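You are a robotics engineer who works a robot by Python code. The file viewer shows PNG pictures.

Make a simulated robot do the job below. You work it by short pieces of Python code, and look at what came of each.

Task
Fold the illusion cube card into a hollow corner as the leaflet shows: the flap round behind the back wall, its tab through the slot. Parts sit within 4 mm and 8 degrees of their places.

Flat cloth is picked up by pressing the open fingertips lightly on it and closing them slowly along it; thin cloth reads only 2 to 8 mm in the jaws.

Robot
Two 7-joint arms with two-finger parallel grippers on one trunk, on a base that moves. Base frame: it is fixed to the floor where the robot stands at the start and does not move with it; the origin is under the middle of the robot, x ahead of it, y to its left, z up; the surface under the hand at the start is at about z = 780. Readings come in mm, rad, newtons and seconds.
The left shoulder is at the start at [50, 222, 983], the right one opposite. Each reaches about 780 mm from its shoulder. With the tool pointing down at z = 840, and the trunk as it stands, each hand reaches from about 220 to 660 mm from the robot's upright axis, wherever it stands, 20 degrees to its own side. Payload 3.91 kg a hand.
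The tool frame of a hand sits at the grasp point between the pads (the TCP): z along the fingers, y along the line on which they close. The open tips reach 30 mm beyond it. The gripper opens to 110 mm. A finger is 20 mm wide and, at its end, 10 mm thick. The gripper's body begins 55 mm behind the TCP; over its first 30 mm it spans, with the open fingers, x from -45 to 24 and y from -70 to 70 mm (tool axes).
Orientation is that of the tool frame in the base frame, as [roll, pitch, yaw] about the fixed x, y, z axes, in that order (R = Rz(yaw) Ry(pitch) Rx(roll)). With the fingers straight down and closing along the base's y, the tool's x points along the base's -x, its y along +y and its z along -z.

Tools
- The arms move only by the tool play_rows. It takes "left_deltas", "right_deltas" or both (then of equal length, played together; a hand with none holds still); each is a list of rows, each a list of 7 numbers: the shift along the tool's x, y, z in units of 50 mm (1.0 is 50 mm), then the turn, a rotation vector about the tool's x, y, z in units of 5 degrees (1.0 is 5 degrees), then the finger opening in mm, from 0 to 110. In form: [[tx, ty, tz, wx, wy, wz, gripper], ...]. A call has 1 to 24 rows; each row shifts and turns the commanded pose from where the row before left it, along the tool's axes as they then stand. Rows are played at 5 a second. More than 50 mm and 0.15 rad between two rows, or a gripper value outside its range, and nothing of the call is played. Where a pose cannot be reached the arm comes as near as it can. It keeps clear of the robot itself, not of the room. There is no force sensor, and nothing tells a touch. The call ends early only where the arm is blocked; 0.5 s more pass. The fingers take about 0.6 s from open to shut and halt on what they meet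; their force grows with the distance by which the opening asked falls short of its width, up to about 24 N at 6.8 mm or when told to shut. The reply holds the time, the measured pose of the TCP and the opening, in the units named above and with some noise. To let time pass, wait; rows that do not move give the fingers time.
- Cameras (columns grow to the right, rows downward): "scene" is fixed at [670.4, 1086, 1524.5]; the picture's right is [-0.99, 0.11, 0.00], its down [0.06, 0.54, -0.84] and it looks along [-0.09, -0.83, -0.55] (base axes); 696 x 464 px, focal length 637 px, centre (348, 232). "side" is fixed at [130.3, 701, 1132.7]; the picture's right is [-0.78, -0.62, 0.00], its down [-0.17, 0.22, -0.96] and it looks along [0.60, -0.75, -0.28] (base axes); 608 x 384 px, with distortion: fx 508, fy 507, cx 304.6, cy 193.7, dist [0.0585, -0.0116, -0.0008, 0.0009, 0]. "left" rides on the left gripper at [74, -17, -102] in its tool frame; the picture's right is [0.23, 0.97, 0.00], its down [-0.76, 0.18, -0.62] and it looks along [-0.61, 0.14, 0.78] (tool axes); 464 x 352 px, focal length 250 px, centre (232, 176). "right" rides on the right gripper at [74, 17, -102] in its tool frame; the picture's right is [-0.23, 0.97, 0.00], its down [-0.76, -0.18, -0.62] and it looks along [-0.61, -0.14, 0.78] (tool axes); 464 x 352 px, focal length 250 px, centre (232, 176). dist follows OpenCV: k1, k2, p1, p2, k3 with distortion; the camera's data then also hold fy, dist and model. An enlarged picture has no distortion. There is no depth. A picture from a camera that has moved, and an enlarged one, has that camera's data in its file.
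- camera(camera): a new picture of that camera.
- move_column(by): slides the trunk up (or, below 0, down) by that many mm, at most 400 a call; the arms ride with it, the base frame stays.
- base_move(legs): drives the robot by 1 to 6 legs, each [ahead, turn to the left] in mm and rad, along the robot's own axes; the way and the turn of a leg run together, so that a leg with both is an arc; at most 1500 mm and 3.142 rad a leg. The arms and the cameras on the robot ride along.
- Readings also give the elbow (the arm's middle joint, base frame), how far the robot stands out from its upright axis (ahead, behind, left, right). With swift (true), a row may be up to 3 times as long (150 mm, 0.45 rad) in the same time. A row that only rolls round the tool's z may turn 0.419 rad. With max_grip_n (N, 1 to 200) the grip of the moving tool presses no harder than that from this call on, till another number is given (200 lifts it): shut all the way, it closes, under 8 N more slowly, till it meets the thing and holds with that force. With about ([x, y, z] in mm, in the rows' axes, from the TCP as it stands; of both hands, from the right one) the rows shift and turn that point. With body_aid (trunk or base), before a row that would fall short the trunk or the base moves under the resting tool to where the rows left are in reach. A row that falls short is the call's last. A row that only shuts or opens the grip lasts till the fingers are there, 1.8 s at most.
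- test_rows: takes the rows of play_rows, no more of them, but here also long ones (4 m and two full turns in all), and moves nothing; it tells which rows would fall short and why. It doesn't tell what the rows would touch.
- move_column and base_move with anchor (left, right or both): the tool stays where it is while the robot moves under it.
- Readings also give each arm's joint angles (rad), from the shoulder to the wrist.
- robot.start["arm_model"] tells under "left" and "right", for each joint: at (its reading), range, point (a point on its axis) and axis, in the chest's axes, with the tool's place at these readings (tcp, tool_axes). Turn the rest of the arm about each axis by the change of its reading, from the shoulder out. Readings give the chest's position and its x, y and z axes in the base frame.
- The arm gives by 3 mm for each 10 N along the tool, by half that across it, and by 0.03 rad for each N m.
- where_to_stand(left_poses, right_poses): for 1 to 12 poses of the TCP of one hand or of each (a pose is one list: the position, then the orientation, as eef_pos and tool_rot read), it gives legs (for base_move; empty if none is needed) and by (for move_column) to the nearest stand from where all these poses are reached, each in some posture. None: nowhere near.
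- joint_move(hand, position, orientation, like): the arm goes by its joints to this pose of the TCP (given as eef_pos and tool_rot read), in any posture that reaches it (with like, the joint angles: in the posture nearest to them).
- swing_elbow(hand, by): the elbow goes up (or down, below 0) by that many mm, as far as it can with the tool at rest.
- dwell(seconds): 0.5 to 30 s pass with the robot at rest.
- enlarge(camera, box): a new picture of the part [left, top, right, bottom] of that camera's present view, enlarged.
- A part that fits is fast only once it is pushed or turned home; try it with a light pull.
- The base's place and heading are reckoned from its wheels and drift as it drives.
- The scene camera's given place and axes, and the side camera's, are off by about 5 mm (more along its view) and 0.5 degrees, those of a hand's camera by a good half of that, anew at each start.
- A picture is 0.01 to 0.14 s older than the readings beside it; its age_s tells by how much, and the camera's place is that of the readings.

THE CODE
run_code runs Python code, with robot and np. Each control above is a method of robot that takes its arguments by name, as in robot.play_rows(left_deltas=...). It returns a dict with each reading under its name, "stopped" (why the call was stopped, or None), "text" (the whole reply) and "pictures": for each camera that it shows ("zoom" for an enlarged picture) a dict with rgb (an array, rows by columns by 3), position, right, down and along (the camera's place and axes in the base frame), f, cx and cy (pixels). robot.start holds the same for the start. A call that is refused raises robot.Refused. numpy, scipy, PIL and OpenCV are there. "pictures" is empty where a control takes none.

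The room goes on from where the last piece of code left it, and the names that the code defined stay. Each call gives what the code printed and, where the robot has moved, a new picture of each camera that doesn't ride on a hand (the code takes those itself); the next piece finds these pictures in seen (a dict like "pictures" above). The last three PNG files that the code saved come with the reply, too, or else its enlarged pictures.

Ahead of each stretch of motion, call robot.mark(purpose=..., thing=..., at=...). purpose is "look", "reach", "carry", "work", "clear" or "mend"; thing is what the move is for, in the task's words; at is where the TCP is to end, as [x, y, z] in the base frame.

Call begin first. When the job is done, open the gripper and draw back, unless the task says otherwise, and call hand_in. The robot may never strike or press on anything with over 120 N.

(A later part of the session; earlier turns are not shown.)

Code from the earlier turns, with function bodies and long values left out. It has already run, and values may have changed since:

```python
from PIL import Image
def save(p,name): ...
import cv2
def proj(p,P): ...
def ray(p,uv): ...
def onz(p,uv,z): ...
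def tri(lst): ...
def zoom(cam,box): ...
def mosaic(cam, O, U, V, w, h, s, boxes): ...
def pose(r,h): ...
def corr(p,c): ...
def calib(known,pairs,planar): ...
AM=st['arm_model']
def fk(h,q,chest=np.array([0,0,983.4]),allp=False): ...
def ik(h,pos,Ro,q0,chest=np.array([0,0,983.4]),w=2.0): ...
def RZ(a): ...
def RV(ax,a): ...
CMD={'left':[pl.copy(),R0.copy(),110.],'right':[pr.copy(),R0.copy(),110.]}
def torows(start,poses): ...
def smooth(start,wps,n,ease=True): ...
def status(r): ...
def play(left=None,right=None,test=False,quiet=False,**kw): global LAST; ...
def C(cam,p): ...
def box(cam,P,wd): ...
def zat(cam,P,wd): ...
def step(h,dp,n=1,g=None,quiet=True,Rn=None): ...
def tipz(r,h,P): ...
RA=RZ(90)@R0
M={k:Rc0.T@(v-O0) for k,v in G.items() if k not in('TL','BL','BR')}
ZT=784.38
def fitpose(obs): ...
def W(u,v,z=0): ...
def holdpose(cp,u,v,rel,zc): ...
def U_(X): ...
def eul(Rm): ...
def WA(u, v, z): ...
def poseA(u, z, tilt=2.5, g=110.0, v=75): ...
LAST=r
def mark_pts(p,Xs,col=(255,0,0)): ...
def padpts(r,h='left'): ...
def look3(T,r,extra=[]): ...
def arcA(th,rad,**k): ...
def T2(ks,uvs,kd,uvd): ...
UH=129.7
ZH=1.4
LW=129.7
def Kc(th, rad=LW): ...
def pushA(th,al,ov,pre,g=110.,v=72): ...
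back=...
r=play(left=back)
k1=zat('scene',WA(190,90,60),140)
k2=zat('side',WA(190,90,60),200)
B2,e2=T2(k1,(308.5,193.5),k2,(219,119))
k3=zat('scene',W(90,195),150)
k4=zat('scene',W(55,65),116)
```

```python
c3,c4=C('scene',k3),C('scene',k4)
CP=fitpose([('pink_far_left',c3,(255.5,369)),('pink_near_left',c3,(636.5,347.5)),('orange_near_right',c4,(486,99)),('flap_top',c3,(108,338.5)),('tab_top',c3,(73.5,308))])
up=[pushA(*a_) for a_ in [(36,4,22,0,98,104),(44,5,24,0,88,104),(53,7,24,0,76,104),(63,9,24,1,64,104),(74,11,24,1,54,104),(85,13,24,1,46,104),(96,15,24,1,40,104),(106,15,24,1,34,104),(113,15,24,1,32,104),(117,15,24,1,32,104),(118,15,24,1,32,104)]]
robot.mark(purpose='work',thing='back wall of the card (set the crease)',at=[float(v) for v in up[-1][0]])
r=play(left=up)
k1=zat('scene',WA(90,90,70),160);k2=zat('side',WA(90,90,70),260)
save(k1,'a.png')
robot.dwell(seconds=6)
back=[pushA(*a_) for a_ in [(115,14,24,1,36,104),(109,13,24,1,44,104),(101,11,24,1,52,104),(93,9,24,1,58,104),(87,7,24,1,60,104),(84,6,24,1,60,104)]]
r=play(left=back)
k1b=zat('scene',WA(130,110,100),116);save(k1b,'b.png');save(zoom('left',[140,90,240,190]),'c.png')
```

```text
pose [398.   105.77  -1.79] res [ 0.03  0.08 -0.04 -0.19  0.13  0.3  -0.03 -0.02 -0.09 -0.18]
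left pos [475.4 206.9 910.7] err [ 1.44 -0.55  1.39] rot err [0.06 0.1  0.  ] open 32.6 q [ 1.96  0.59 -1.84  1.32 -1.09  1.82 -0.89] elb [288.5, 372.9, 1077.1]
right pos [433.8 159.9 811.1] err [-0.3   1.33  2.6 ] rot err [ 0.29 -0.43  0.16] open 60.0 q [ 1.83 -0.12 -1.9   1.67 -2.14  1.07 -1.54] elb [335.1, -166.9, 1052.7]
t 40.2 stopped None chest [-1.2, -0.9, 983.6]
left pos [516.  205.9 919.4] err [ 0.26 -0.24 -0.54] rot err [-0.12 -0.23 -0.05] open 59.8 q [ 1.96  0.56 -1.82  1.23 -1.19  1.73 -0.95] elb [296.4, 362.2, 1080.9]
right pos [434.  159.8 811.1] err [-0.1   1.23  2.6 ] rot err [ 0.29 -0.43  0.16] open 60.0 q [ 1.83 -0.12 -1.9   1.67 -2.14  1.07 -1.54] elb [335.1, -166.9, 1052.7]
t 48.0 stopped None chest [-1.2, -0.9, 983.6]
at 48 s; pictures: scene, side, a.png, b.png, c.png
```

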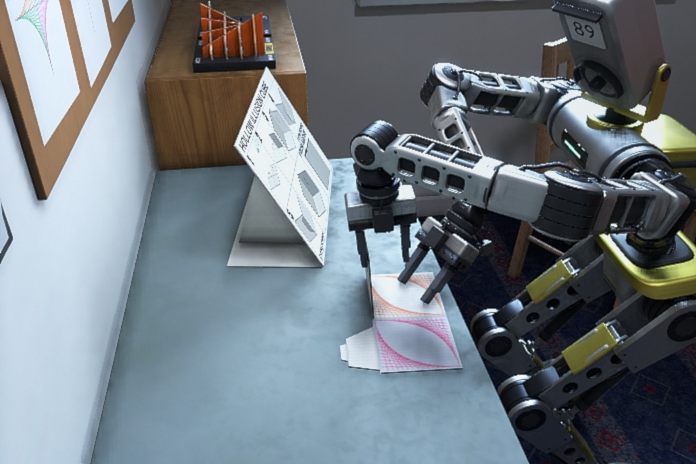

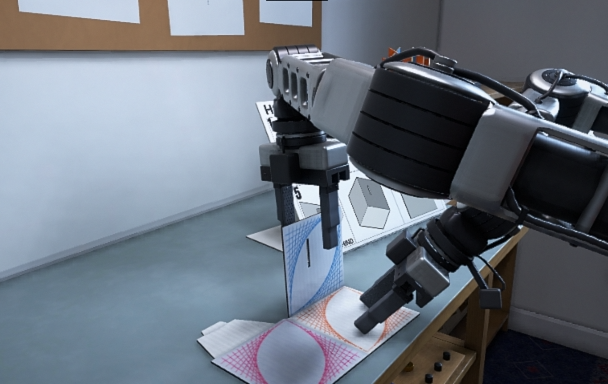

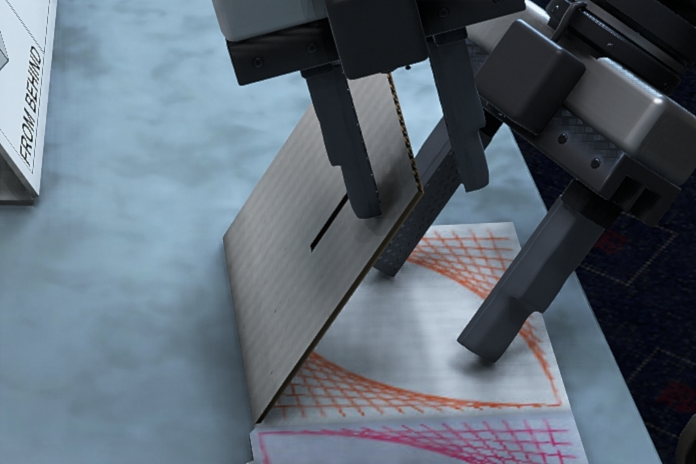

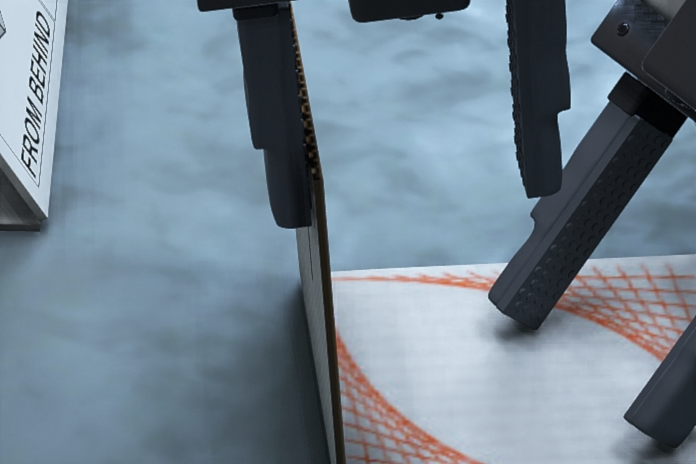

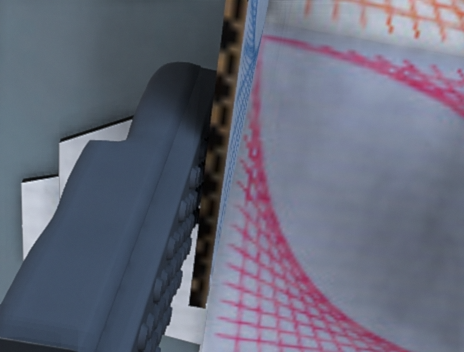

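```python
VH=129.6;VE=259.15
def poseB(v,z,tilt=2.5,g=110.,u=58):
    Rn=RZ(CP[2]+90)@RV([0,1,0],tilt)@RA
    return WA(u,v,z)-Rn@[0,-g/2,30],Rn,g
def arcB(th,rad,**k): return poseB(VH+rad*np.cos(np.radians(th)),ZH+rad*np.sin(np.radians(th)),**k)
leave=[pushA(*a_) for a_ in [(80,6,23,0,64,104),(74,5,19,0,72,104),(68,4,13,0,80,104),(63,4,5,0,88,104),(60,3,-8,0,96,108)]]
p_l=leave[-1]
hovB=poseB(VE+7,8)
mid1=(WA(150,150,175),RZ(CP[2]+18)@RA,110)
mid2=(WA(85,215,125),RZ(CP[2]+68)@RV([0,1,0],2.5)@RA,110)
mid3=(hovB[0]+[3,2,28],hovB[1],110)
toB=smooth(p_l,[mid1,mid2,mid3,hovB],16)
play(left=leave+toB,test=True)
q=np.array(LAST['left_joint angles'])
for p,Rm,g in leave+toB+[arcB(t,127) for t in (0,20,40,60,75,90)]:
    q,e1,e2=ik('left',p,Rm,q);print(U_(p+Rm@[0,-g/2,30]),U_(p+Rm@[0,g/2+10,30]),'cam',U_(p+Rm@[85,-17,-90]),q,round(e1,1))
```

```text
left_deltas 21 max step 20.404385605373662 max turn 0.14980354767340748
every row is in reach
[151.3  104.   102.12] [ 77.7  104.   109.85] cam [148.92  19.   223.03] [ 1.95  0.53 -1.82  1.18 -1.19  1.74 -0.98] 0.0
[165.24 104.   102.85] [ 83.55 104.   110.  ] cam [156.77  19.   224.05] [ 1.95  0.51 -1.82  1.13 -1.2   1.73 -1.  ] 0.0
[178.77 104.   104.25] [ 88.99 104.   110.52] cam [164.2   19.   225.56] [ 1.95  0.49 -1.82  1.09 -1.21  1.72 -1.02] 0.0
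[189.57 104.   107.41] [ 91.81 104.   114.25] cam [171.01  19.   229.01] [ 1.94  0.46 -1.82  1.03 -1.21  1.73 -1.05] 0.0
[196.27 108.   117.08] [ 90.41 108.   122.63] cam [171.59  23.   238.54] [ 1.96  0.46 -1.82  1.02 -1.22  1.74 -1.06] 0.0
[198.28 117.24 122.6 ] [ 89.71 112.2  127.11] cam [174.87  30.91 243.73] [ 1.97  0.48 -1.82  1.02 -1.22  1.74 -1.03] 0.0
[200.77 130.77 130.19] [ 88.61 117.89 133.1 ] cam [179.34  42.5  250.86] [ 1.99  0.5  -1.83  1.03 -1.22  1.74 -0.98] 0.0
[202.69 147.56 137.9 ] [ 87.64 124.08 139.  ] cam [184.85  56.98 258.11] [ 2.    0.52 -1.83  1.03 -1.23  1.74 -0.91] 0.0
[202.47 165.61 142.09] [ 88.04 129.55 142.1 ] cam [191.8   73.11 262.09] [ 2.02  0.54 -1.84  1.03 -1.23  1.74 -0.83] 0.0
[197.64 184.05 140.8 ] [ 88.29 134.62 141.03] cam [198.18  91.16 260.97] [ 2.02  0.57 -1.86  1.04 -1.23  1.73 -0.73] 0.0
[186.8  203.89 136.27] [ 84.91 140.51 137.26] cam [200.12 112.42 256.79] [ 2.03  0.62 -1.87  1.08 -1.22  1.73 -0.61] 0.0
[170.85 223.46 128.7 ] [ 78.84 146.45 130.85] cam [197.68 135.56 249.62] [ 2.04  0.68 -1.89  1.15 -1.22  1.71 -0.47] 0.0
[151.6  240.89 118.74] [ 71.65 151.47 122.15] cam [191.7  158.67 239.99] [ 2.05  0.75 -1.91  1.23 -1.22  1.7  -0.32] 0.0
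[131.48 254.42 107.31] [ 65.14 154.53 111.81] cam [183.64 179.6  228.76] [ 2.06  0.82 -1.92  1.32 -1.22  1.67 -0.16] 0.0
[113.   262.76  95.48] [ 60.98 154.74 100.62] cam [175.32 196.3  217.01] [ 2.07  0.87 -1.94  1.39 -1.22  1.64 -0.  ] 0.0
[ 97.29 265.98  83.7 ] [ 60.31 151.94  88.95] cam [168.05 208.64 205.25] [ 2.07  0.91 -1.96  1.46 -1.23  1.61  0.15] 0.0
[ 81.46 267.77  69.57] [ 61.91 149.49  74.82] cam [159.99 221.64 191.12] [ 2.07  0.95 -1.98  1.52 -1.25  1.57  0.33] 0.0
[ 68.92 268.3   53.59] [ 62.86 148.57  58.84] cam [152.16 231.33 175.14] [ 2.06  0.98 -2.    1.58 -1.27  1.53  0.46] 0.0
[ 61.88 268.27  37.29] [ 61.64 148.38  42.52] cam [146.81 235.37 158.83] [ 2.04  1.   -2.02  1.61 -1.29  1.49  0.52] 0.0
[ 59.27 267.48  20.26] [ 59.27 147.59  25.5 ] cam [144.27 234.75 141.81] [ 2.01  1.01 -2.03  1.64 -1.31  1.45  0.53] 0.0
[ 58.   266.15   5.12] [ 58.   146.26  10.35] cam [143.   233.42 126.66] [ 1.99  1.01 -2.05  1.65 -1.32  1.42  0.54] 0.0
[ 58.   256.6   -1.48] [ 58.   136.71   3.75] cam [143.   223.87 120.06] [ 1.97  0.99 -2.05  1.67 -1.33  1.4   0.57] 0.0
[ 58.   248.94  41.96] [ 58.   129.06  47.19] cam [143.   216.21 163.5 ] [ 2.05  0.97 -2.01  1.65 -1.28  1.49  0.58] 0.0
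[ 58.   226.89  80.15] [ 58.   107.    85.39] cam [143.   194.16 201.7 ] [ 2.11  0.92 -1.97  1.64 -1.22  1.56  0.63] 0.0
[ 58.   193.1  108.51] [ 58.    73.21 113.74] cam [143.   160.37 230.05] [ 2.14  0.83 -1.94  1.62 -1.16  1.59  0.7 ] 0.0
[ 58.   162.47 121.19] [ 58.    42.58 126.43] cam [143.   129.74 242.74] [ 2.15  0.76 -1.92  1.61 -1.12  1.6   0.76] 0.0
[ 58.   129.6  125.52] [ 58.     9.71 130.75] cam [143.    96.87 247.06] [ 2.15  0.68 -1.9   1.6  -1.1   1.58  0.83] 0.0
at 48 s; pictures: scene, side
```

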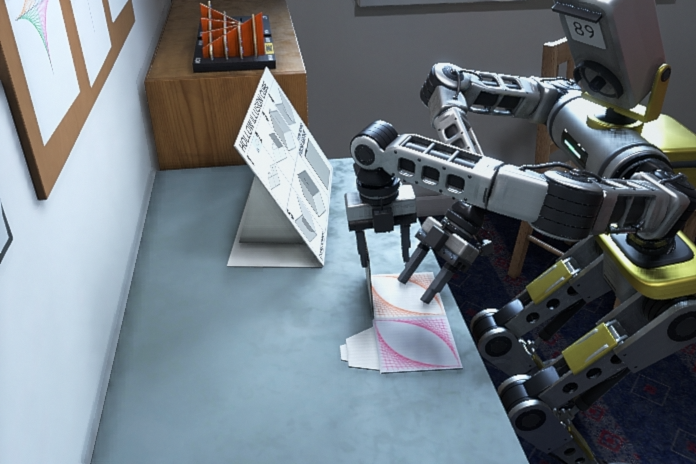

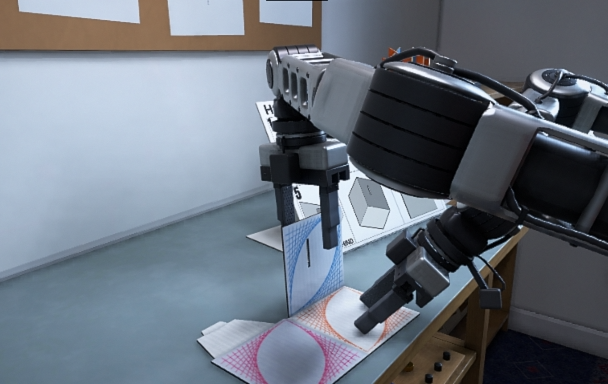

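```python
hovB=poseB(VE+6,6,u=64)
mid3=(hovB[0]+[3,2,30],hovB[1],110)
toB=smooth(p_l,[mid1,mid2,mid3,hovB],17)
robot.mark(purpose='reach',thing='side wall of the card (outer edge)',at=[float(v) for v in poseB(VE,0,u=64)[0]])
r=play(left=leave+toB)
T=WA(64,VE,4)
k1=zat('scene',T,116);k2=zat('side',T,110);k3=zat('scene',WA(170,100,90),116);k4=zat('side',WA(180,100,90),150)
Image.fromarray(mark_pts(C('scene',k1),padpts(r)+[W(0.3,258.8),W(133.5,259.4)])).save('a.png')
Image.fromarray(mark_pts(C('side',k2),padpts(r)+[W(0.3,258.8),W(133.5,259.4)])).save('b.png')
save(k3,'c.png')
print([U_(X) for X in padpts(r)])
```

```text
left pos [467.9 314.4 821.2] err [-0.68 -0.78  1.33] rot err [-0.29 -0.11 -0.1 ] open 110.0 q [ 1.99  0.99 -2.05  1.63 -1.31  1.41  0.53] elb [218.4, 458.9, 1043.3]
right pos [434.8 159.6 811.9] err [0.7  1.03 3.4 ] rot err [ 0.29 -0.43  0.16] open 60.0 q [ 1.83 -0.12 -1.9   1.67 -2.14  1.07 -1.55] elb [333.0, -166.7, 1051.2]
t 52.8 stopped None chest [0.7, 0.9, 980.7]
[array([ 53.5 , 264.21,   4.16]), array([ 53.3 , 154.34,   9.51]), array([ 73.5 , 264.17,   4.2 ]), array([ 73.3 , 154.3 ,   9.55])]
at 53 s; pictures: scene, side, a.png, b.png, c.png
```

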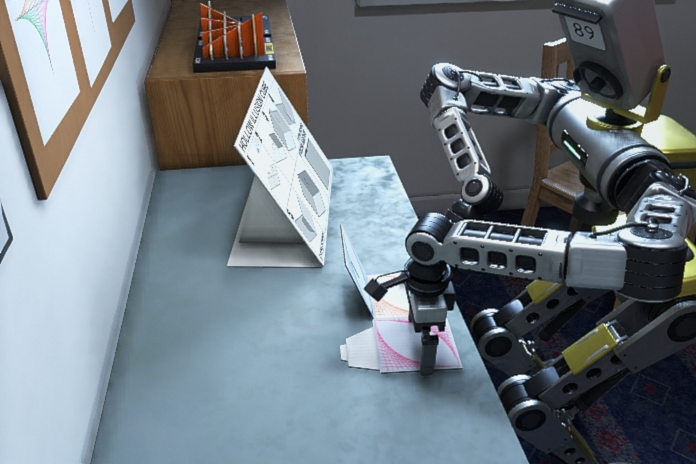

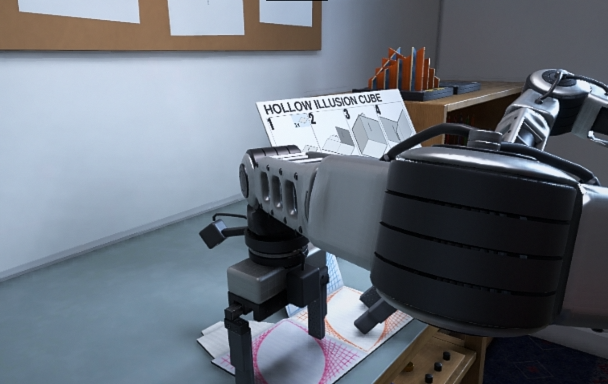

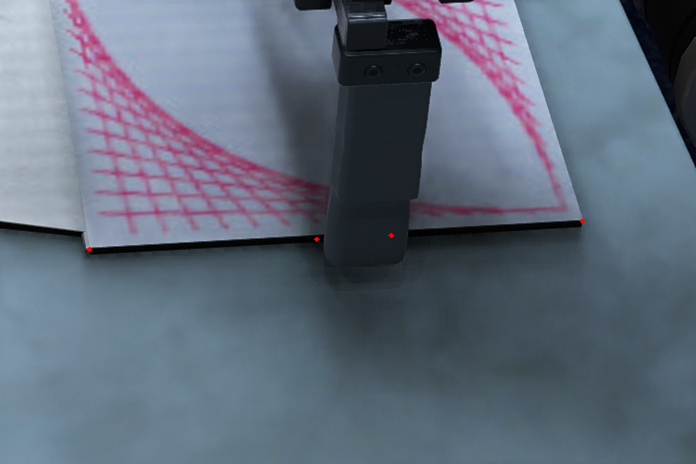

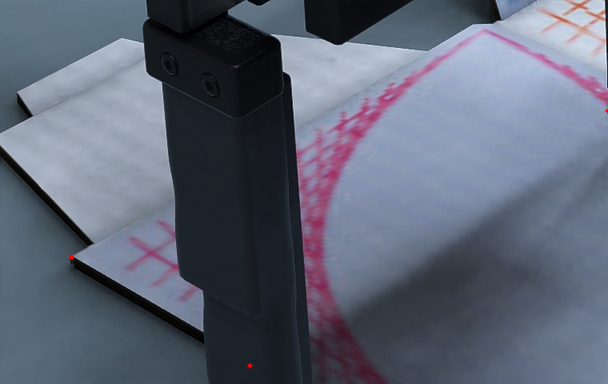

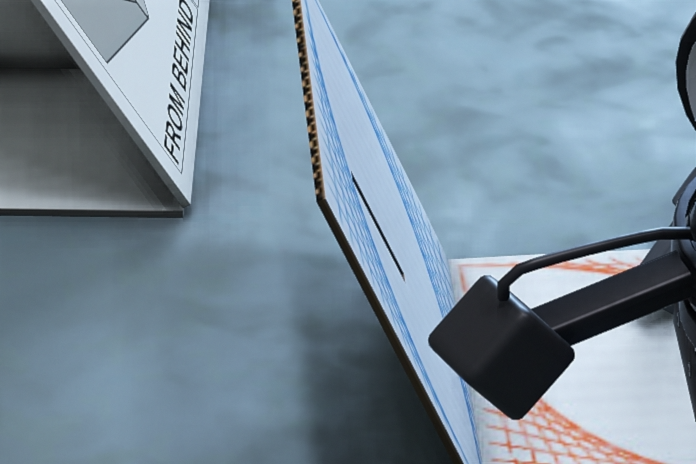

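```python
def onplane(p,uv,axis,val):
    o,d_=ray(p,uv);o=U_(o);d_=RZ(CP[2]).T@d_;return o+d_*(val-o[axis])/d_[axis]
X=onplane(C('scene',k3),(325,197),1,127.5);print(X,np.degrees(np.arctan2(X[2]+1.4,X[0]-129.7))-0.66,np.hypot(X[2]+1.4,X[0]-129.7))
kk=zat('left',T,110)
Image.fromarray(np.hstack([mark_pts(kk,padpts(r)+[W(u,259.1) for u in range(0,130,16)]),robot.camera(camera='left')['pictures']['left']['rgb']])).save('c.png')
```

```text
[178.68 127.5  119.85] 67.34322919396472 130.76512235941274
at 53 s; pictures: c.png
```

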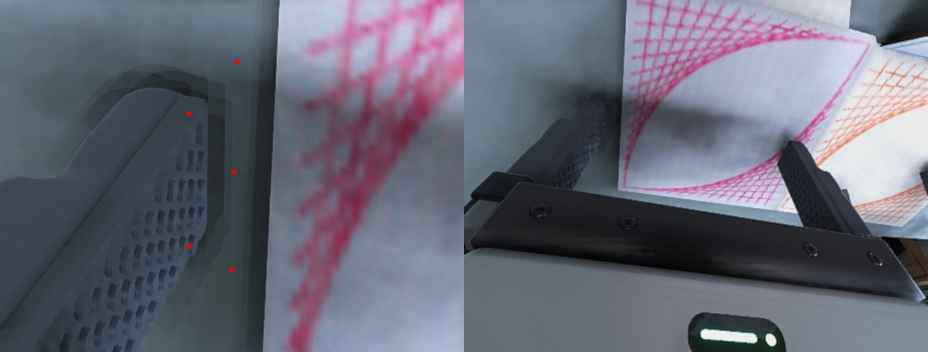

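```python
r=play(left=[poseB(VE+4,2.5,u=64),poseB(VE+2,-0.3,u=64),poseB(VE-0.5,-1.1,u=64),poseB(VE-2.5,-1.1,u=64),poseB(VE-4,-1.1,u=64)])
k1b=zoom('scene',box('scene',T,116));save(k1b,'a.png');save(zoom('left',[100,80,180,141]),'b.png')
def shift(ka,kb,uv,hw=14):
    u,v=int(uv[0]),int(uv[1]);A=cv2.cvtColor(ka['rgb'],cv2.COLOR_RGB2GRAY).astype(np.float32);B=cv2.cvtColor(kb['rgb'],cv2.COLOR_RGB2GRAY).astype(np.float32)
    s=18;t=A[v-hw:v+hw,u-hw:u+hw];R_=cv2.matchTemplate(B[v-hw-s:v+hw+s,u-hw-s:u+hw+s],t,cv2.TM_CCOEFF_NORMED)
    y,x=np.unravel_index(R_.argmax(),R_.shape)
    fx=0.5*(R_[y,x-1]-R_[y,x+1])/(R_[y,x-1]-2*R_[y,x]+R_[y,x+1]);fy=0.5*(R_[y-1,x]-R_[y+1,x])/(R_[y-1,x]-2*R_[y,x]+R_[y+1,x])
    return np.array([x-s+fx,y-s+fy])
for uv in((95,240),(572,212)):
    s_=shift(k1,k1b,uv);print(s_,U_(onz(C('scene',k1),np.array(uv)+s_,ZT))-U_(onz(C('scene',k1),uv,ZT)))
print([U_(X) for X in padpts(r)])
```

```text
left pos [469.2 305.8 812.6] err [ 0.93  0.62 -0.17] rot err [ 0.34 -0.13 -0.04] open 110.0 q [ 1.97  0.97 -2.06  1.64 -1.32  1.39  0.56] elb [222.4, 456.9, 1047.8]
right pos [435.  159.1 811.9] err [0.9  0.53 3.4 ] rot err [ 0.17 -0.49  0.1 ] open 60.0 q [ 1.83 -0.12 -1.9   1.67 -2.14  1.07 -1.54] elb [333.0, -166.7, 1051.2]
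t 54.0 stopped None chest [0.7, 1.1, 980.7]
[-1.88 -1.35] [ 0.44 -0.53  0.  ]
[-1.8  -0.96] [ 0.4  -0.39  0.  ]
[array([ 55.02, 256.  ,  -3.85]), array([ 54.93, 146.07,   0.29]), array([ 75.01, 255.98,  -3.81]), array([ 74.93, 146.06,   0.33])]
at 54 s; pictures: scene, side, a.png, b.png
```

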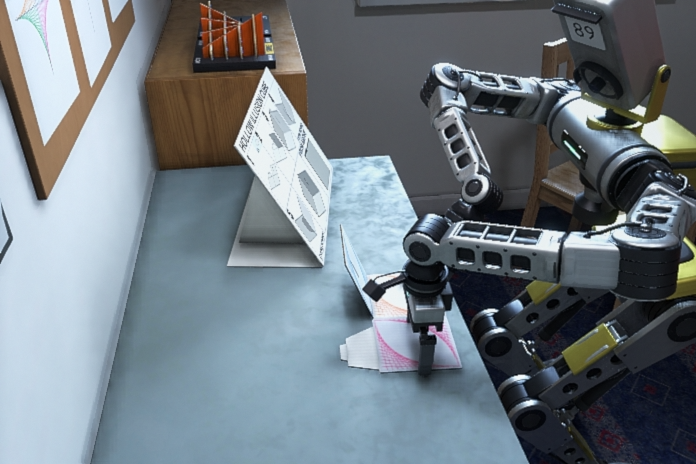

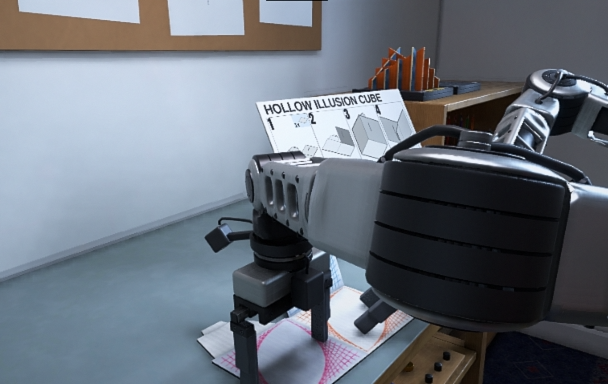

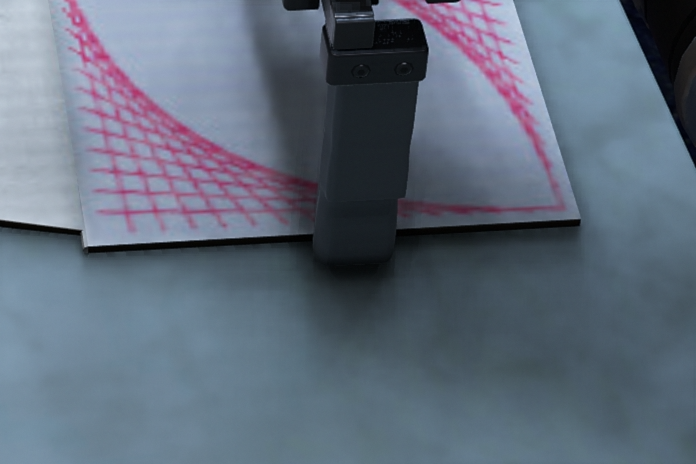

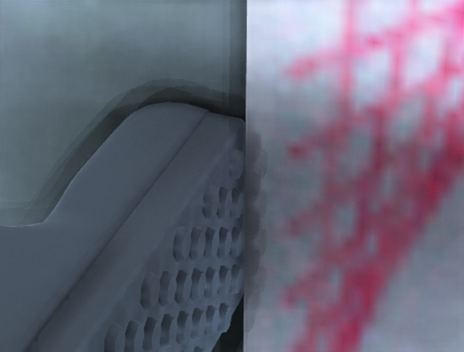

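```python
def arcB2(th,rad,vc=126.45): return poseB(vc+rad*np.cos(np.radians(th)),ZH+rad*np.sin(np.radians(th)),u=64)
ths=[-0.2,1.2,3.2,6,9.5,14,19,25,31.5,38,44.5,51,57.5,64,70,75.5,80.5,84.5,87.5,89]
path=[arcB2(t,128.5-1.1*min(1,max(t,0)/8)-0.5*min(t,25)/25) for t in ths]
robot.mark(purpose='work',thing='side wall of the card (fold up)',at=[float(v) for v in path[-1][0]])
r=play(left=path)
k1=zat('scene',WA(110,130,70),170);save(k1,'a.png');save(robot.camera(camera='left')['pictures']['left'],'b.png')
```

```text
left pos [464.6 178.7 943.4] err [ 0.29 -0.06  1.25] rot err [-0.   -0.17 -0.04] open 110.0 q [ 2.15  0.66 -1.92  1.57 -1.09  1.57  0.81] elb [261.3, 387.6, 1115.2]
right pos [434.4 158.3 811.2] err [ 0.3  -0.27  2.7 ] rot err [ 0.34 -0.54 -0.06] open 59.8 q [ 1.83 -0.12 -1.9   1.67 -2.14  1.08 -1.54] elb [336.0, -169.1, 1053.8]
t 58.2 stopped None chest [-0.2, 0.1, 983.6]
at 58 s; pictures: scene, side, a.png, b.png
```

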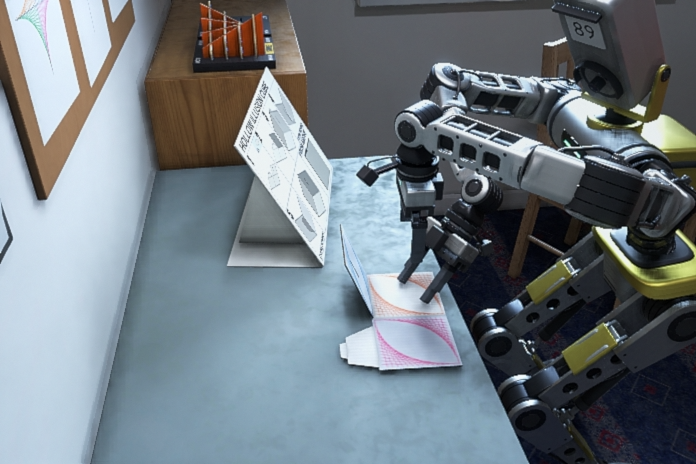

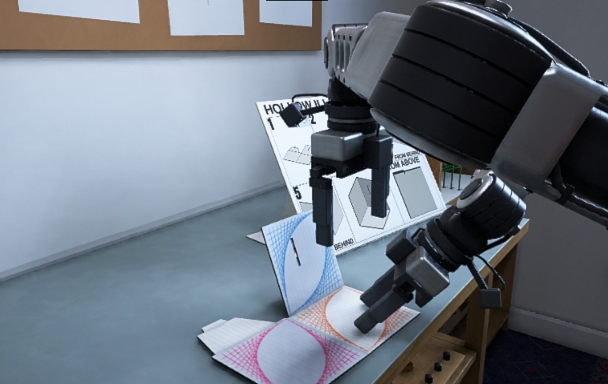

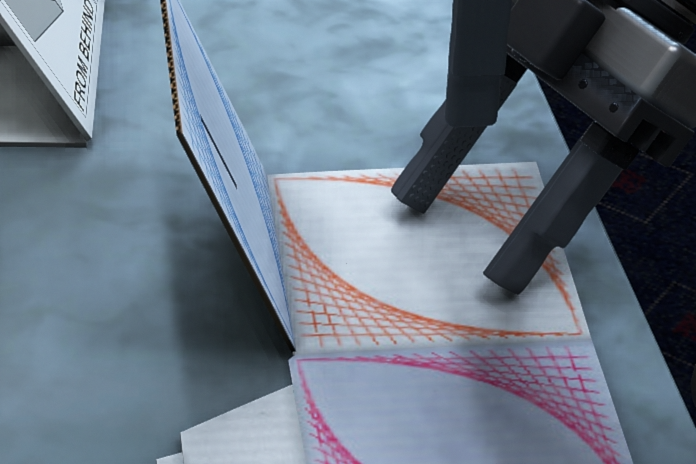

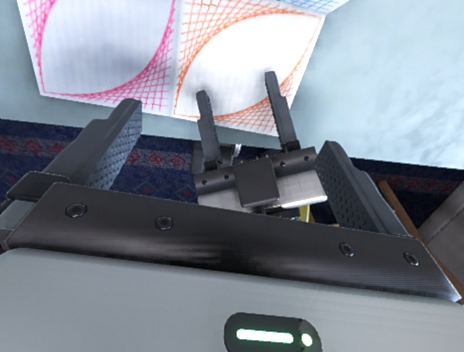

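```python
k1=zat('scene',W(90,215),150);k2=zat('side',W(140,235),130);k4=zat('scene',W(55,65),116)
save(k1,'a.png');save(k2,'b.png');save(k4,'c.png')
```

```text
at 58 s; pictures: a.png, b.png, c.png
```

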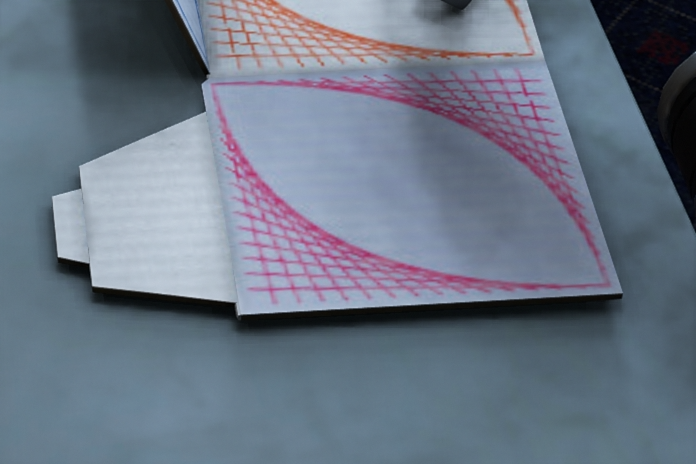

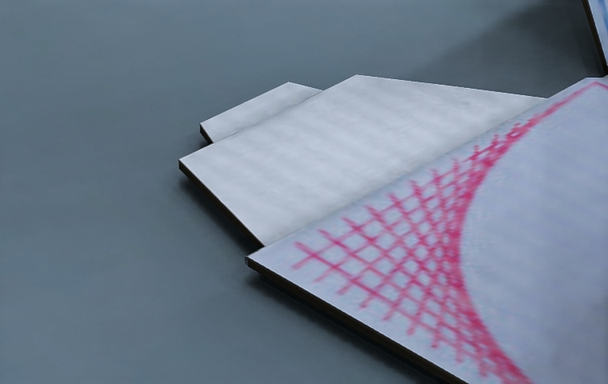

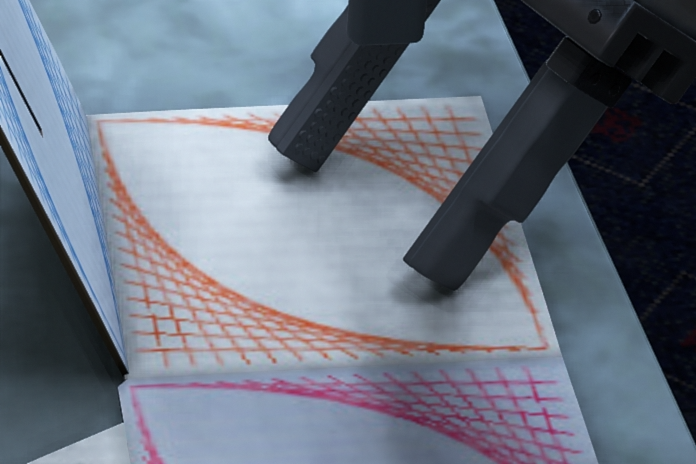

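```python
for nm,a_,b_ in (('pink_far_left',(238,314.5),(245,256)),('flap_top',(92,286.5),(179,159)),('flap_bot',(79.5,165.5),(357,75)),('tab_top',(57.5,258),(200,123)),('tab_bot',(52.5,196),(289.5,82))):
    X,e=T2(k1,a_,k2,b_);print(nm,U_(X),U_(X)-M[nm],e)
print(U_(onz(C('scene',k4),(481.5,96),ZT)), onplane(C('scene',k1),(622,293.5),1,257.5))
```

```text
pink_far_left [134.74 257.67   4.86] [ 1.28 -1.78  4.78] [array([0. , 0.8]), array([ 0.6, -0.6])]
flap_top [183.73 239.7    4.24] [ 0.8  -1.4   4.22] [array([-0. ,  0.2]), array([0.1, 0.2])]
flap_bot [183.52 175.77   1.84] [ 0.68 -0.99  1.89] [array([-0. ,  0.8]), array([ 0.5, -0.5])]
tab_top [194.74 223.9    3.52] [ 0.86 -1.3   3.48] [array([-0.1, -0.3]), array([-0.2,  0.8])]
tab_bot [194.44 191.73   2.49] [ 0.43 -1.34  2.46] [array([-0. ,  0.6]), array([ 0.4, -0.3])]
[ 0.79 -1.47  0.  ] [  0.88 257.5    5.07]
at 58 s; pictures: none, as the robot has not moved
```

```python
CP[:2]=W(0.8,-1.4)[:2]
DV=-1.5
def pushB(th,al,ov,pre,g=110.,u=64):
    a=np.radians(al);zt=np.array([-np.sin(a),-np.cos(a)]);nn=np.array([-np.cos(a),np.sin(a)])
    if th+al<=90: T=Kc(th)+ov*zt+pre*nn
    else: T=Kc(th,LW-ov)+pre*nn
    return poseB(T[0]-UH+VH-0.15+DV,T[1]-1.0,tilt=al,g=g,u=u)
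c=CMD['left']
down=smooth(c,[poseB(200,105,u=64),poseB(250,55,u=64),poseB(262,16,tilt=3,u=64),pushB(2.2,3,4.6,-3)],10)+[pushB(2.2,3,4.8,-0.5),pushB(2.2,3,4.8,1.5)]
print([U_(p+Rm@[0,-g/2,30]) for p,Rm,g in down])
robot.mark(purpose='mend',thing='side wall of the card (finger behind its edge again)',at=[float(v) for v in down[-1][0]])
r=play(left=down)
save(zoom('left',[100,80,180,141]),'b.png');save(zat('scene',WA(64,VE,4),116),'a.png')
```

```text
[array([ 63.37, 141.41, 123.74]), array([ 63.61, 158.66, 119.58]), array([ 63.85, 179.24, 112.15]), array([ 64.  , 200.6 , 101.79]), array([ 64.03, 222.22,  86.38]), array([ 64.01, 241.21,  66.1 ]), array([ 64.  , 253.29,  45.24]), array([ 64.  , 260.75,  23.92]), array([ 64.  , 261.81,   7.01]), array([ 64.  , 260.37,  -3.75]), array([ 64.  , 257.86,  -3.82]), array([ 64.  , 255.86,  -3.71])]
left pos [469.5 305.2 813.3] err [ 0.45  0.44 -0.2 ] rot err [ 0.04 -0.06 -0.04] open 110.0 q [ 1.96  0.97 -2.05  1.63 -1.32  1.39  0.55] elb [222.7, 457.3, 1042.9]
right pos [434.4 158.4 811.2] err [ 0.3  -0.17  2.7 ] rot err [ 0.3  -0.55 -0.1 ] open 59.8 q [ 1.83 -0.12 -1.9   1.67 -2.14  1.08 -1.54] elb [336.0, -169.1, 1053.8]
t 60.8 stopped None chest [-0.3, 0.2, 983.4]
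at 61 s; pictures: scene, side, b.png, a.png
```

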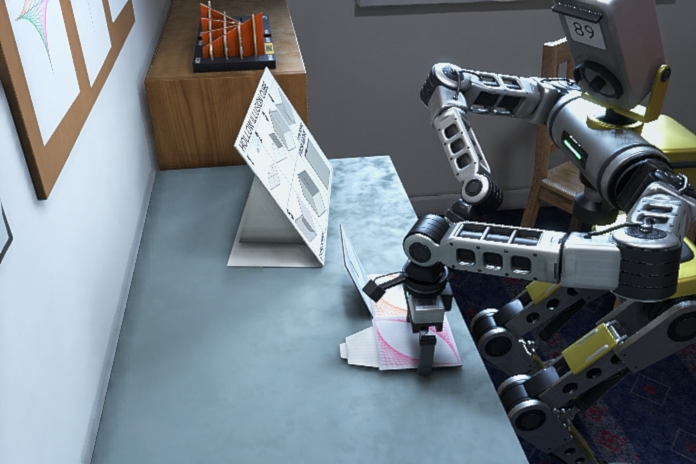

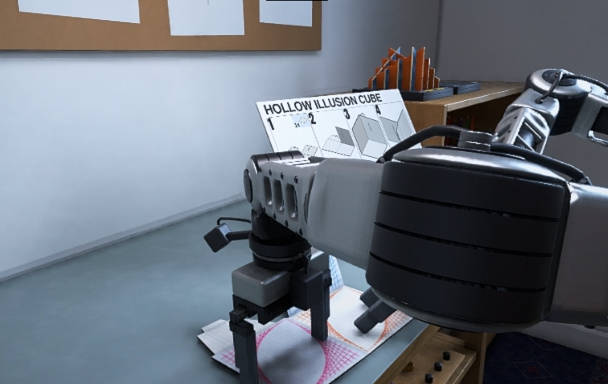

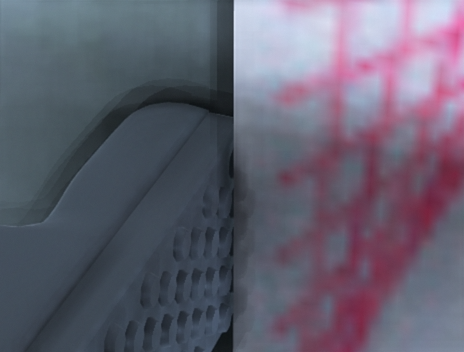

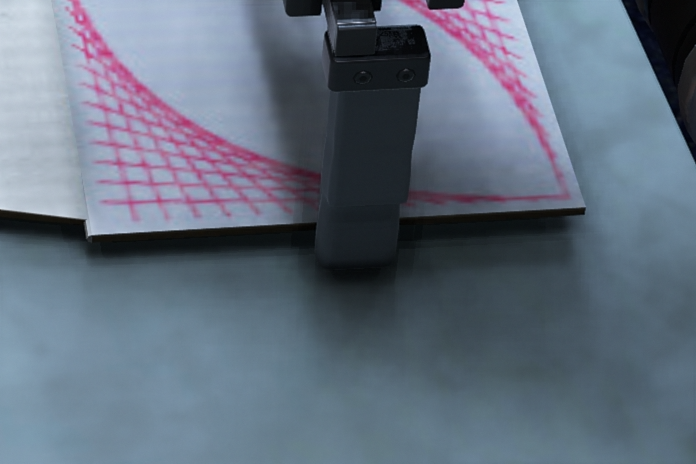

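```python
up=[pushB(*a_) for a_ in [(3.5,3.2,4.8,2.2),(6,4,4.8,2.5),(10,6,4.8,2.6),(15,9,4.8,2.6),(21,12,4.8,2.6),(27,15,4.8,2.6),(32,17,4.8,2.6)]]
robot.mark(purpose='work',thing='side wall of the card (fold up)',at=[float(v) for v in pushB(90,3,22,0.5)[0]])
r=play(left=up)
save(zoom('left',[100,70,200,146]),'b.png');save(zat('scene',WA(90,220,50),140),'a.png')
```

```text
left pos [469.3 293.7 890.3] err [0.6  0.42 0.  ] rot err [ 0.12 -0.06  0.13] open 110.0 q [ 2.03  1.02 -1.93  1.55 -1.07  1.48  0.45] elb [205.1, 464.5, 1053.5]
right pos [436.4 157.9 810.9] err [ 2.3  -0.67  2.4 ] rot err [ 0.2  -0.35  0.13] open 59.9 q [ 1.83 -0.12 -1.91  1.67 -2.14  1.07 -1.54] elb [333.7, -168.4, 1056.2]
t 62.6 stopped None chest [0.4, 0.0, 984.8]
at 63 s; pictures: scene, side, b.png, a.png
```

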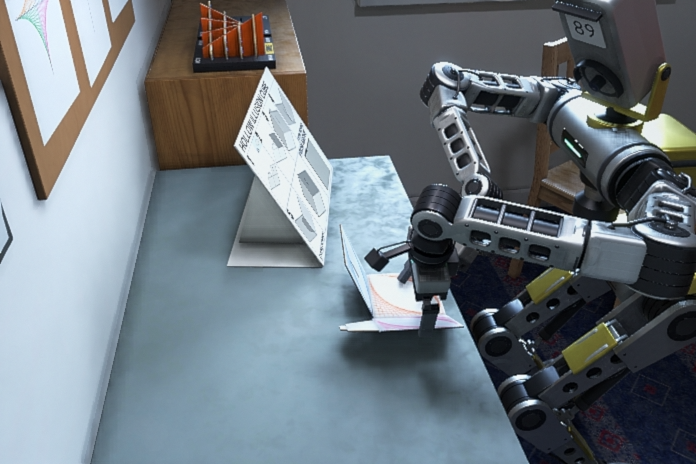

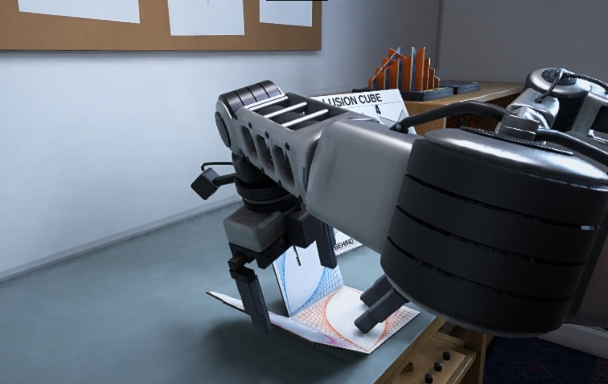

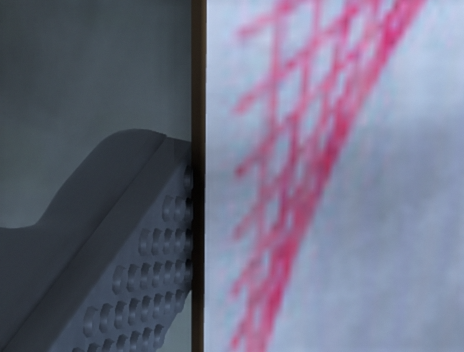

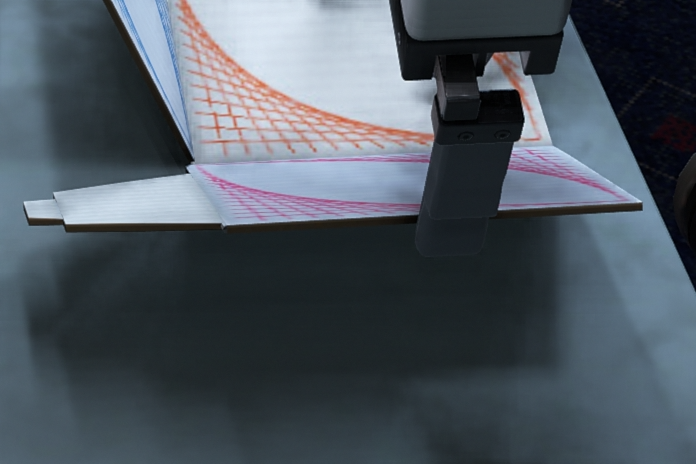

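```python
up=[pushB(*a_) for a_ in [(36,18,5,2.6),(42,19,7,2.3),(49,19,11,1.8),(57,18,15,1.2),(65,17,19,1),(73,15,22,1),(80,14,22,1),(85,13,22,1),(88.5,12,22,0.8),(90,12,22,0.5)]]
r=play(left=up)
k1=zat('scene',WA(110,130,70),170);save(k1,'a.png');save(robot.camera(camera='left')['pictures']['left'],'b.png');k2=zat('side',WA(110,130,70),260);save(k2,'c.png')
```

```text
left pos [465.  181.7 932.3] err [-0.27 -2.01  1.82] rot err [-0.06  0.06  0.07] open 110.0 q [ 2.12  0.75 -1.91  1.59 -1.03  1.47  0.75] elb [250.1, 411.0, 1097.0]
right pos [436.6 158.2 810.9] err [ 2.5  -0.37  2.4 ] rot err [ 0.11 -0.39 -0.07] open 59.9 q [ 1.83 -0.12 -1.9   1.67 -2.14  1.08 -1.54] elb [336.5, -165.8, 1051.4]
t 64.9 stopped None chest [-0.2, -1.1, 983.5]
at 65 s; pictures: scene, side, a.png, b.png, c.png
```

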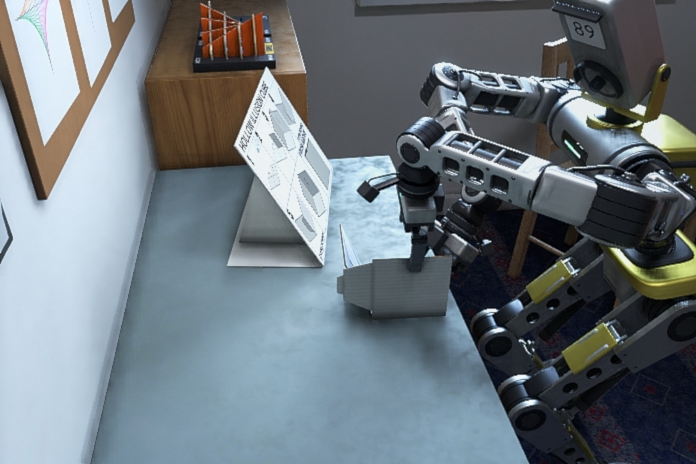

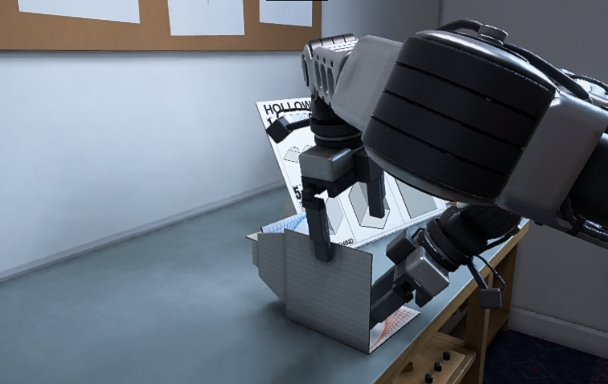

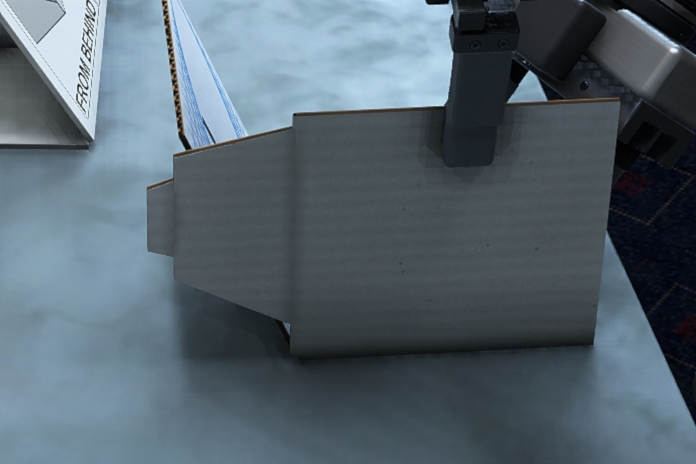

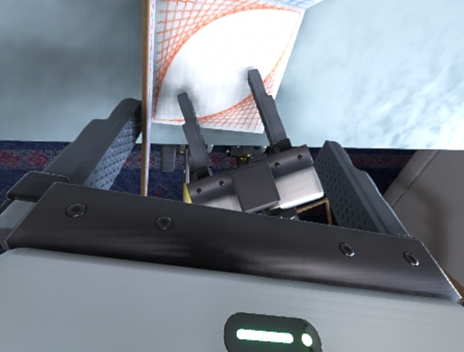

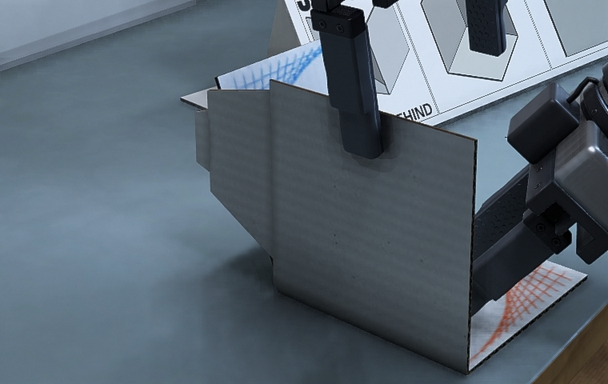

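```python
for nm,a_,b_ in (('top far',(293,115.5),(270,81)),('top near',(620,101),(474,141))):
    X,e=T2(k1,a_,k2,b_);print(nm,U_(X),e)
UF=133.4;UT=182.9
OFF=np.zeros(3)  # correction of commanded positions, card axes
def sframe(sg):
    t=np.radians(sg);return np.array([1.,0,0]),np.array([0,np.cos(t),np.sin(t)]),np.array([0,-np.sin(t),np.cos(t)])
def poseS(sg,s,n,htip,rho,g):
    # middle between the pads at (s,n) in the side wall's axes, tips at height htip along it, roll rho
    es,eh,en=sframe(sg);r_=np.radians(rho)
    x=np.cos(r_)*es+np.sin(r_)*en;z=-eh;Rn=RZ(CP[2])@np.c_[x,np.cross(z,x),z]
    X=np.array([0,VH,ZH])+s*es+n*en+(htip+30)*eh+OFF
    return WA(*X),Rn,float(g)
q=np.array(LAST['left_joint angles'])
for nm,ps in [('start',CMD['left']),('60',poseS(60,64,20,108,0,50)),('40',poseS(40,64,20,108,0,50)),('tab',poseS(40,198,0,76,0,20)),('tab55',poseS(40,191,12,76,55,3)),('tab110',poseS(40,178,14,76,110,3)),('hem',poseS(40,180,3,76,150,20)),('hem',poseS(40,180,3,76,180,8)),('mid',poseS(40,175,3,120,90,8)),('flap',poseS(37,171,0,80,0,3)),('flap',poseS(37,133,38,80,90,3)),('flap',poseS(37,99,16,80,155,3))]:
    q,e1,e2=ik('left',ps[0],ps[1],q);print(nm,ps[0],q,round(e1,1),round(e2,1),fk('left',q,allp=True)[2][3])
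```

```text
top far [134.41 129.72 127.45] [array([-0.1,  1.3]), array([ 0.5, -0.7])]
top near [  0.32 130.55 128.24] [array([-0.2,  1.3]), array([ 0.6, -0.8])]
start [465.27 183.71 930.48] [ 2.11  0.76 -1.91  1.6  -1.03  1.47  0.75] 0.0 0.0 [ 249.73  412.81 1096.34]
60 [468.39 283.54 912.41] [ 2.    1.06 -1.87  1.48 -0.89  1.47  0.37] 0.0 0.0 [ 200.18  472.34 1045.54]
40 [469.68 324.7  886.93] [ 1.8   1.15 -1.82  1.29 -0.6   1.49  0.05] 0.0 0.0 [ 186.    486.32 1010.37]
tab [603.25 308.85 851.04] [ 1.57  0.47 -1.77  0.14 -0.54  1.78 -0.26] 9.4 2.5 [324.77 338.26 979.25]
tab55 [596.01 301.36 860.23] [ 1.58  0.46 -1.74  0.14 -0.57  1.81 -1.2 ] 4.2 1.1 [325.94 335.52 983.27]
tab110 [582.98 300.48 861.76] [ 1.59  0.59 -1.66  0.39 -0.64  1.74 -2.08] 0.0 0.0 [309.04 370.09 986.53]
hem [585.2  307.49 853.33] [ 1.56  0.5  -1.63  0.2  -0.67  1.81 -2.85] 0.2 0.1 [320.35 348.22 979.99]
hem [585.2  307.49 853.33] [ 1.22  0.6  -0.48  0.74 -1.56  1.85 -2.98] 15.8 5.1 [291.54 382.69 913.5 ]
mid [581.25 341.33 881.62] [ 1.55  0.5  -0.6   0.14 -1.68  1.95 -1.8 ] 6.2 1.6 [316.97 354.85 994.07]
flap [576.47 316.34 849.1 ] [ 1.51  0.45 -0.58  0.05 -1.67  1.92 -0.29] 0.4 0.1 [323.53 341.21 982.96]
flap [537.77 294.67 879.45] [ 1.12  0.65 -0.37  0.93 -1.47  1.94 -1.33] 0.0 0.0 [276.02 395.77 895.24]
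flap [504.2  308.97 861.88] [ 0.95  0.72 -0.25  1.12 -1.44  1.95 -2.42] 0.0 0.0 [246.27 413.76 866.07]
at 65 s; pictures: none, as the robot has not moved
```

```python
CPs=CP.copy()
def poseR(th,v,h,g,lean=45,nn=0.,tilt=None):
    # right hand at the back wall (angle th): middle of the tips at (v,h), offset nn towards the inside
    t=np.radians(th);eh=np.array([np.cos(t),0,np.sin(t)]);en=np.array([-np.sin(t),0,np.cos(t)]);ev=np.array([0,1.,0])
    X=np.array([UH,v,ZH])+h*eh+nn*en
    t=np.radians(th if tilt is None else tilt);eh=np.array([np.cos(t),0,np.sin(t)]);l=np.radians(lean)
    z=np.sin(l)*ev-np.cos(l)*eh;x=-np.cos(l)*ev-np.sin(l)*eh;Rn=RZ(CP[2])@np.c_[x,np.cross(z,x),z]
    return WA(*X)-Rn@[0,0,30],Rn,float(g)
rgL=np.array(AM['left']['range']);rgR=np.array(AM['right']['range'])
for cand in ([387,25,-1.8],[392,20,5],[400,10,12]):
    CP=np.array(cand,float);print('cand',cand)
    q=np.array(LAST['left_joint angles'])
    for nm,ps in [('42',poseS(42,64,20,108,0,50)),('tab',poseS(42,198,0,76,0,20)),('tab110',poseS(42,178,14,76,110,3)),('up',poseS(42,185,10,120,30,20)),('hem',poseS(42,185,0,76,-55,20)),('hem',poseS(42,180,3,76,0,8)),('flap',poseS(40,133,38,100,90,3)),('flap',poseS(40,99,16,100,155,3))]:
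        q,e1,e2=ik('left',ps[0],ps[1],q);print('  ',nm,q,round(e1,1),round(e2,1),fk('left',q,allp=True)[2][3])
    q=np.array(LAST['right_joint angles'])
    for nm,ps in [('hold',holdpose(CP,44,64,28,808.5)),('take',poseR(67,35,100,80,nn=30,tilt=85)),('90',poseR(90,35,95,3)),('105',poseR(105,35,95,3))]:
        q,e1,e2=ik('right',ps[0],ps[1],q);print('  R',nm,q,round(e1,1),round(e2,1),fk('right',q,allp=True)[2][3])
CP=CPs.copy()
```

```text
cand [387, 25, -1.8]
   42 [ 1.84  1.13 -1.82  1.56 -0.66  1.28  0.26] 0.0 0.0 [ 191.45  482.72 1016.62]
   tab [ 1.63  0.59 -1.76  0.69 -0.58  1.49 -0.01] 0.1 0.0 [307.46 372.41 995.01]
   tab110 [ 1.55  0.7  -1.5   0.91 -0.79  1.47 -1.77] 0.0 0.0 [289.91 399.46 980.78]
   up [ 1.67  0.67 -1.67  0.72 -0.65  1.58 -0.48] 0.0 0.0 [ 295.32  390.36 1006.27]
   hem [ 1.71  0.65 -1.92  0.82 -0.47  1.41  0.94] 0.0 0.0 [ 296.36  388.29 1009.91]
   hem [ 1.66  0.69 -1.77  0.88 -0.59  1.42  0.04] 0.0 0.0 [ 291.23  396.86 1000.28]
   flap [ 1.6   0.89 -1.51  1.21 -0.74  1.41 -1.31] 0.0 0.0 [252.24 441.33 991.43]
   flap [ 1.46  1.02 -1.35  1.38 -0.82  1.41 -2.41] 0.0 0.0 [221.72 465.7  969.1 ]
  R hold [ 1.87  0.11 -1.95  1.96 -2.22  1.08 -1.47] 0.0 0.0 [ 336.8  -237.61 1063.93]
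  R take [ 1.76  0.48 -1.65  1.73 -1.57  0.73 -2.98] 38.3 24.6 [ 319.27 -340.97 1032.07]
  R 90 [ 1.95  0.46 -1.95  1.8  -1.57  0.46 -2.98] 32.4 21.5 [ 307.73 -337.65 1079.46]
  R 105 [ 2.37  0.16 -2.55  1.69 -2.67 -0.4  -1.81] 0.0 0.0 [ 268.7  -259.65 1182.76]
cand [392, 20, 5]
   42 [ 1.91  1.24 -1.87  1.73 -0.71  1.16  0.4 ] 0.0 0.0 [ 159.11  498.   1015.22]
   tab [ 1.68  0.79 -1.8   0.99 -0.59  1.31  0.12] 0.0 0.0 [ 272.88  419.49 1002.92]
   tab110 [ 1.56  0.87 -1.52  1.15 -0.8   1.32 -1.64] 0.0 0.0 [257.83 436.18 982.29]
   up [ 1.72  0.87 -1.73  1.03 -0.65  1.4  -0.35] 0.0 0.0 [ 256.13  436.   1011.37]
   hem [ 1.8   0.82 -2.02  1.09 -0.45  1.23  1.04] 0.0 0.0 [ 263.53  426.47 1024.18]
   hem [ 1.73  0.85 -1.85  1.13 -0.58  1.25  0.15] 0.0 0.0 [ 258.36  433.97 1010.26]
   flap [ 1.67  1.03 -1.6   1.41 -0.73  1.27 -1.21] 0.0 0.0 [219.3  467.31 998.86]
   flap [ 1.53  1.16 -1.46  1.57 -0.8   1.25 -2.32] 0.0 0.0 [187.19 487.06 980.09]
  R hold [ 1.87  0.16 -1.96  1.99 -2.24  0.99 -1.57] 0.0 0.0 [ 335.55 -252.6  1064.11]
  R take [ 2.12  0.03 -2.54  1.04 -2.84 -1.08 -1.46] 0.1 0.0 [ 313.14 -218.45 1123.84]
  R 90 [ 2.17  0.07 -2.53  1.22 -2.84 -0.91 -1.54] 0.0 0.0 [ 304.38 -232.15 1138.86]
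  R 105 [ 2.29  0.19 -2.48  1.59 -2.84 -0.51 -1.76] 0.0 0.0 [ 282.01 -265.35 1165.85]
cand [400, 10, 12]
   42 [ 1.98  1.34 -1.92  1.9  -0.8   1.05  0.57] 0.0 0.0 [ 131.37  507.88 1010.81]
   tab [ 1.73  0.94 -1.84  1.23 -0.63  1.15  0.26] 0.0 0.0 [ 239.46  451.32 1007.68]
   tab110 [ 1.59  1.   -1.57  1.36 -0.82  1.17 -1.5 ] 0.0 0.0 [226.84 462.41 986.01]
   up [ 1.77  1.03 -1.76  1.28 -0.69  1.24 -0.2 ] 0.0 0.0 [ 218.72  466.4  1013.13]
   hem [ 1.88  0.95 -2.07  1.31 -0.5   1.07  1.16] 0.0 0.0 [ 231.18  454.45 1030.48]
   hem [ 1.79  0.99 -1.9   1.35 -0.62  1.09  0.28] 0.0 0.0 [ 226.4   460.64 1015.2 ]
   flap [ 1.73  1.15 -1.67  1.59 -0.76  1.12 -1.08] 0.0 0.0 [ 188.83  485.47 1003.41]
   flap [ 1.61  1.27 -1.56  1.75 -0.82  1.1  -2.19] 0.0 0.0 [156.12 500.95 987.91]
  R hold [ 1.88  0.23 -1.98  2.01 -2.24  0.87 -1.7 ] 0.0 0.0 [ 332.33 -272.28 1065.63]
  R take [ 2.04 -0.04 -2.55  0.86 -2.84 -1.24 -1.52] 0.1 0.1 [ 322.36 -199.11 1102.84]
  R 90 [ 2.11  0.02 -2.53  1.07 -2.84 -1.07 -1.61] 0.0 0.0 [ 313.49 -216.77 1123.11]
  R 105 [ 2.25  0.16 -2.49  1.48 -2.84 -0.66 -1.85] 0.0 0.0 [ 290.63 -258.88 1155.83]
at 65 s; pictures: none, as the robot has not moved
```

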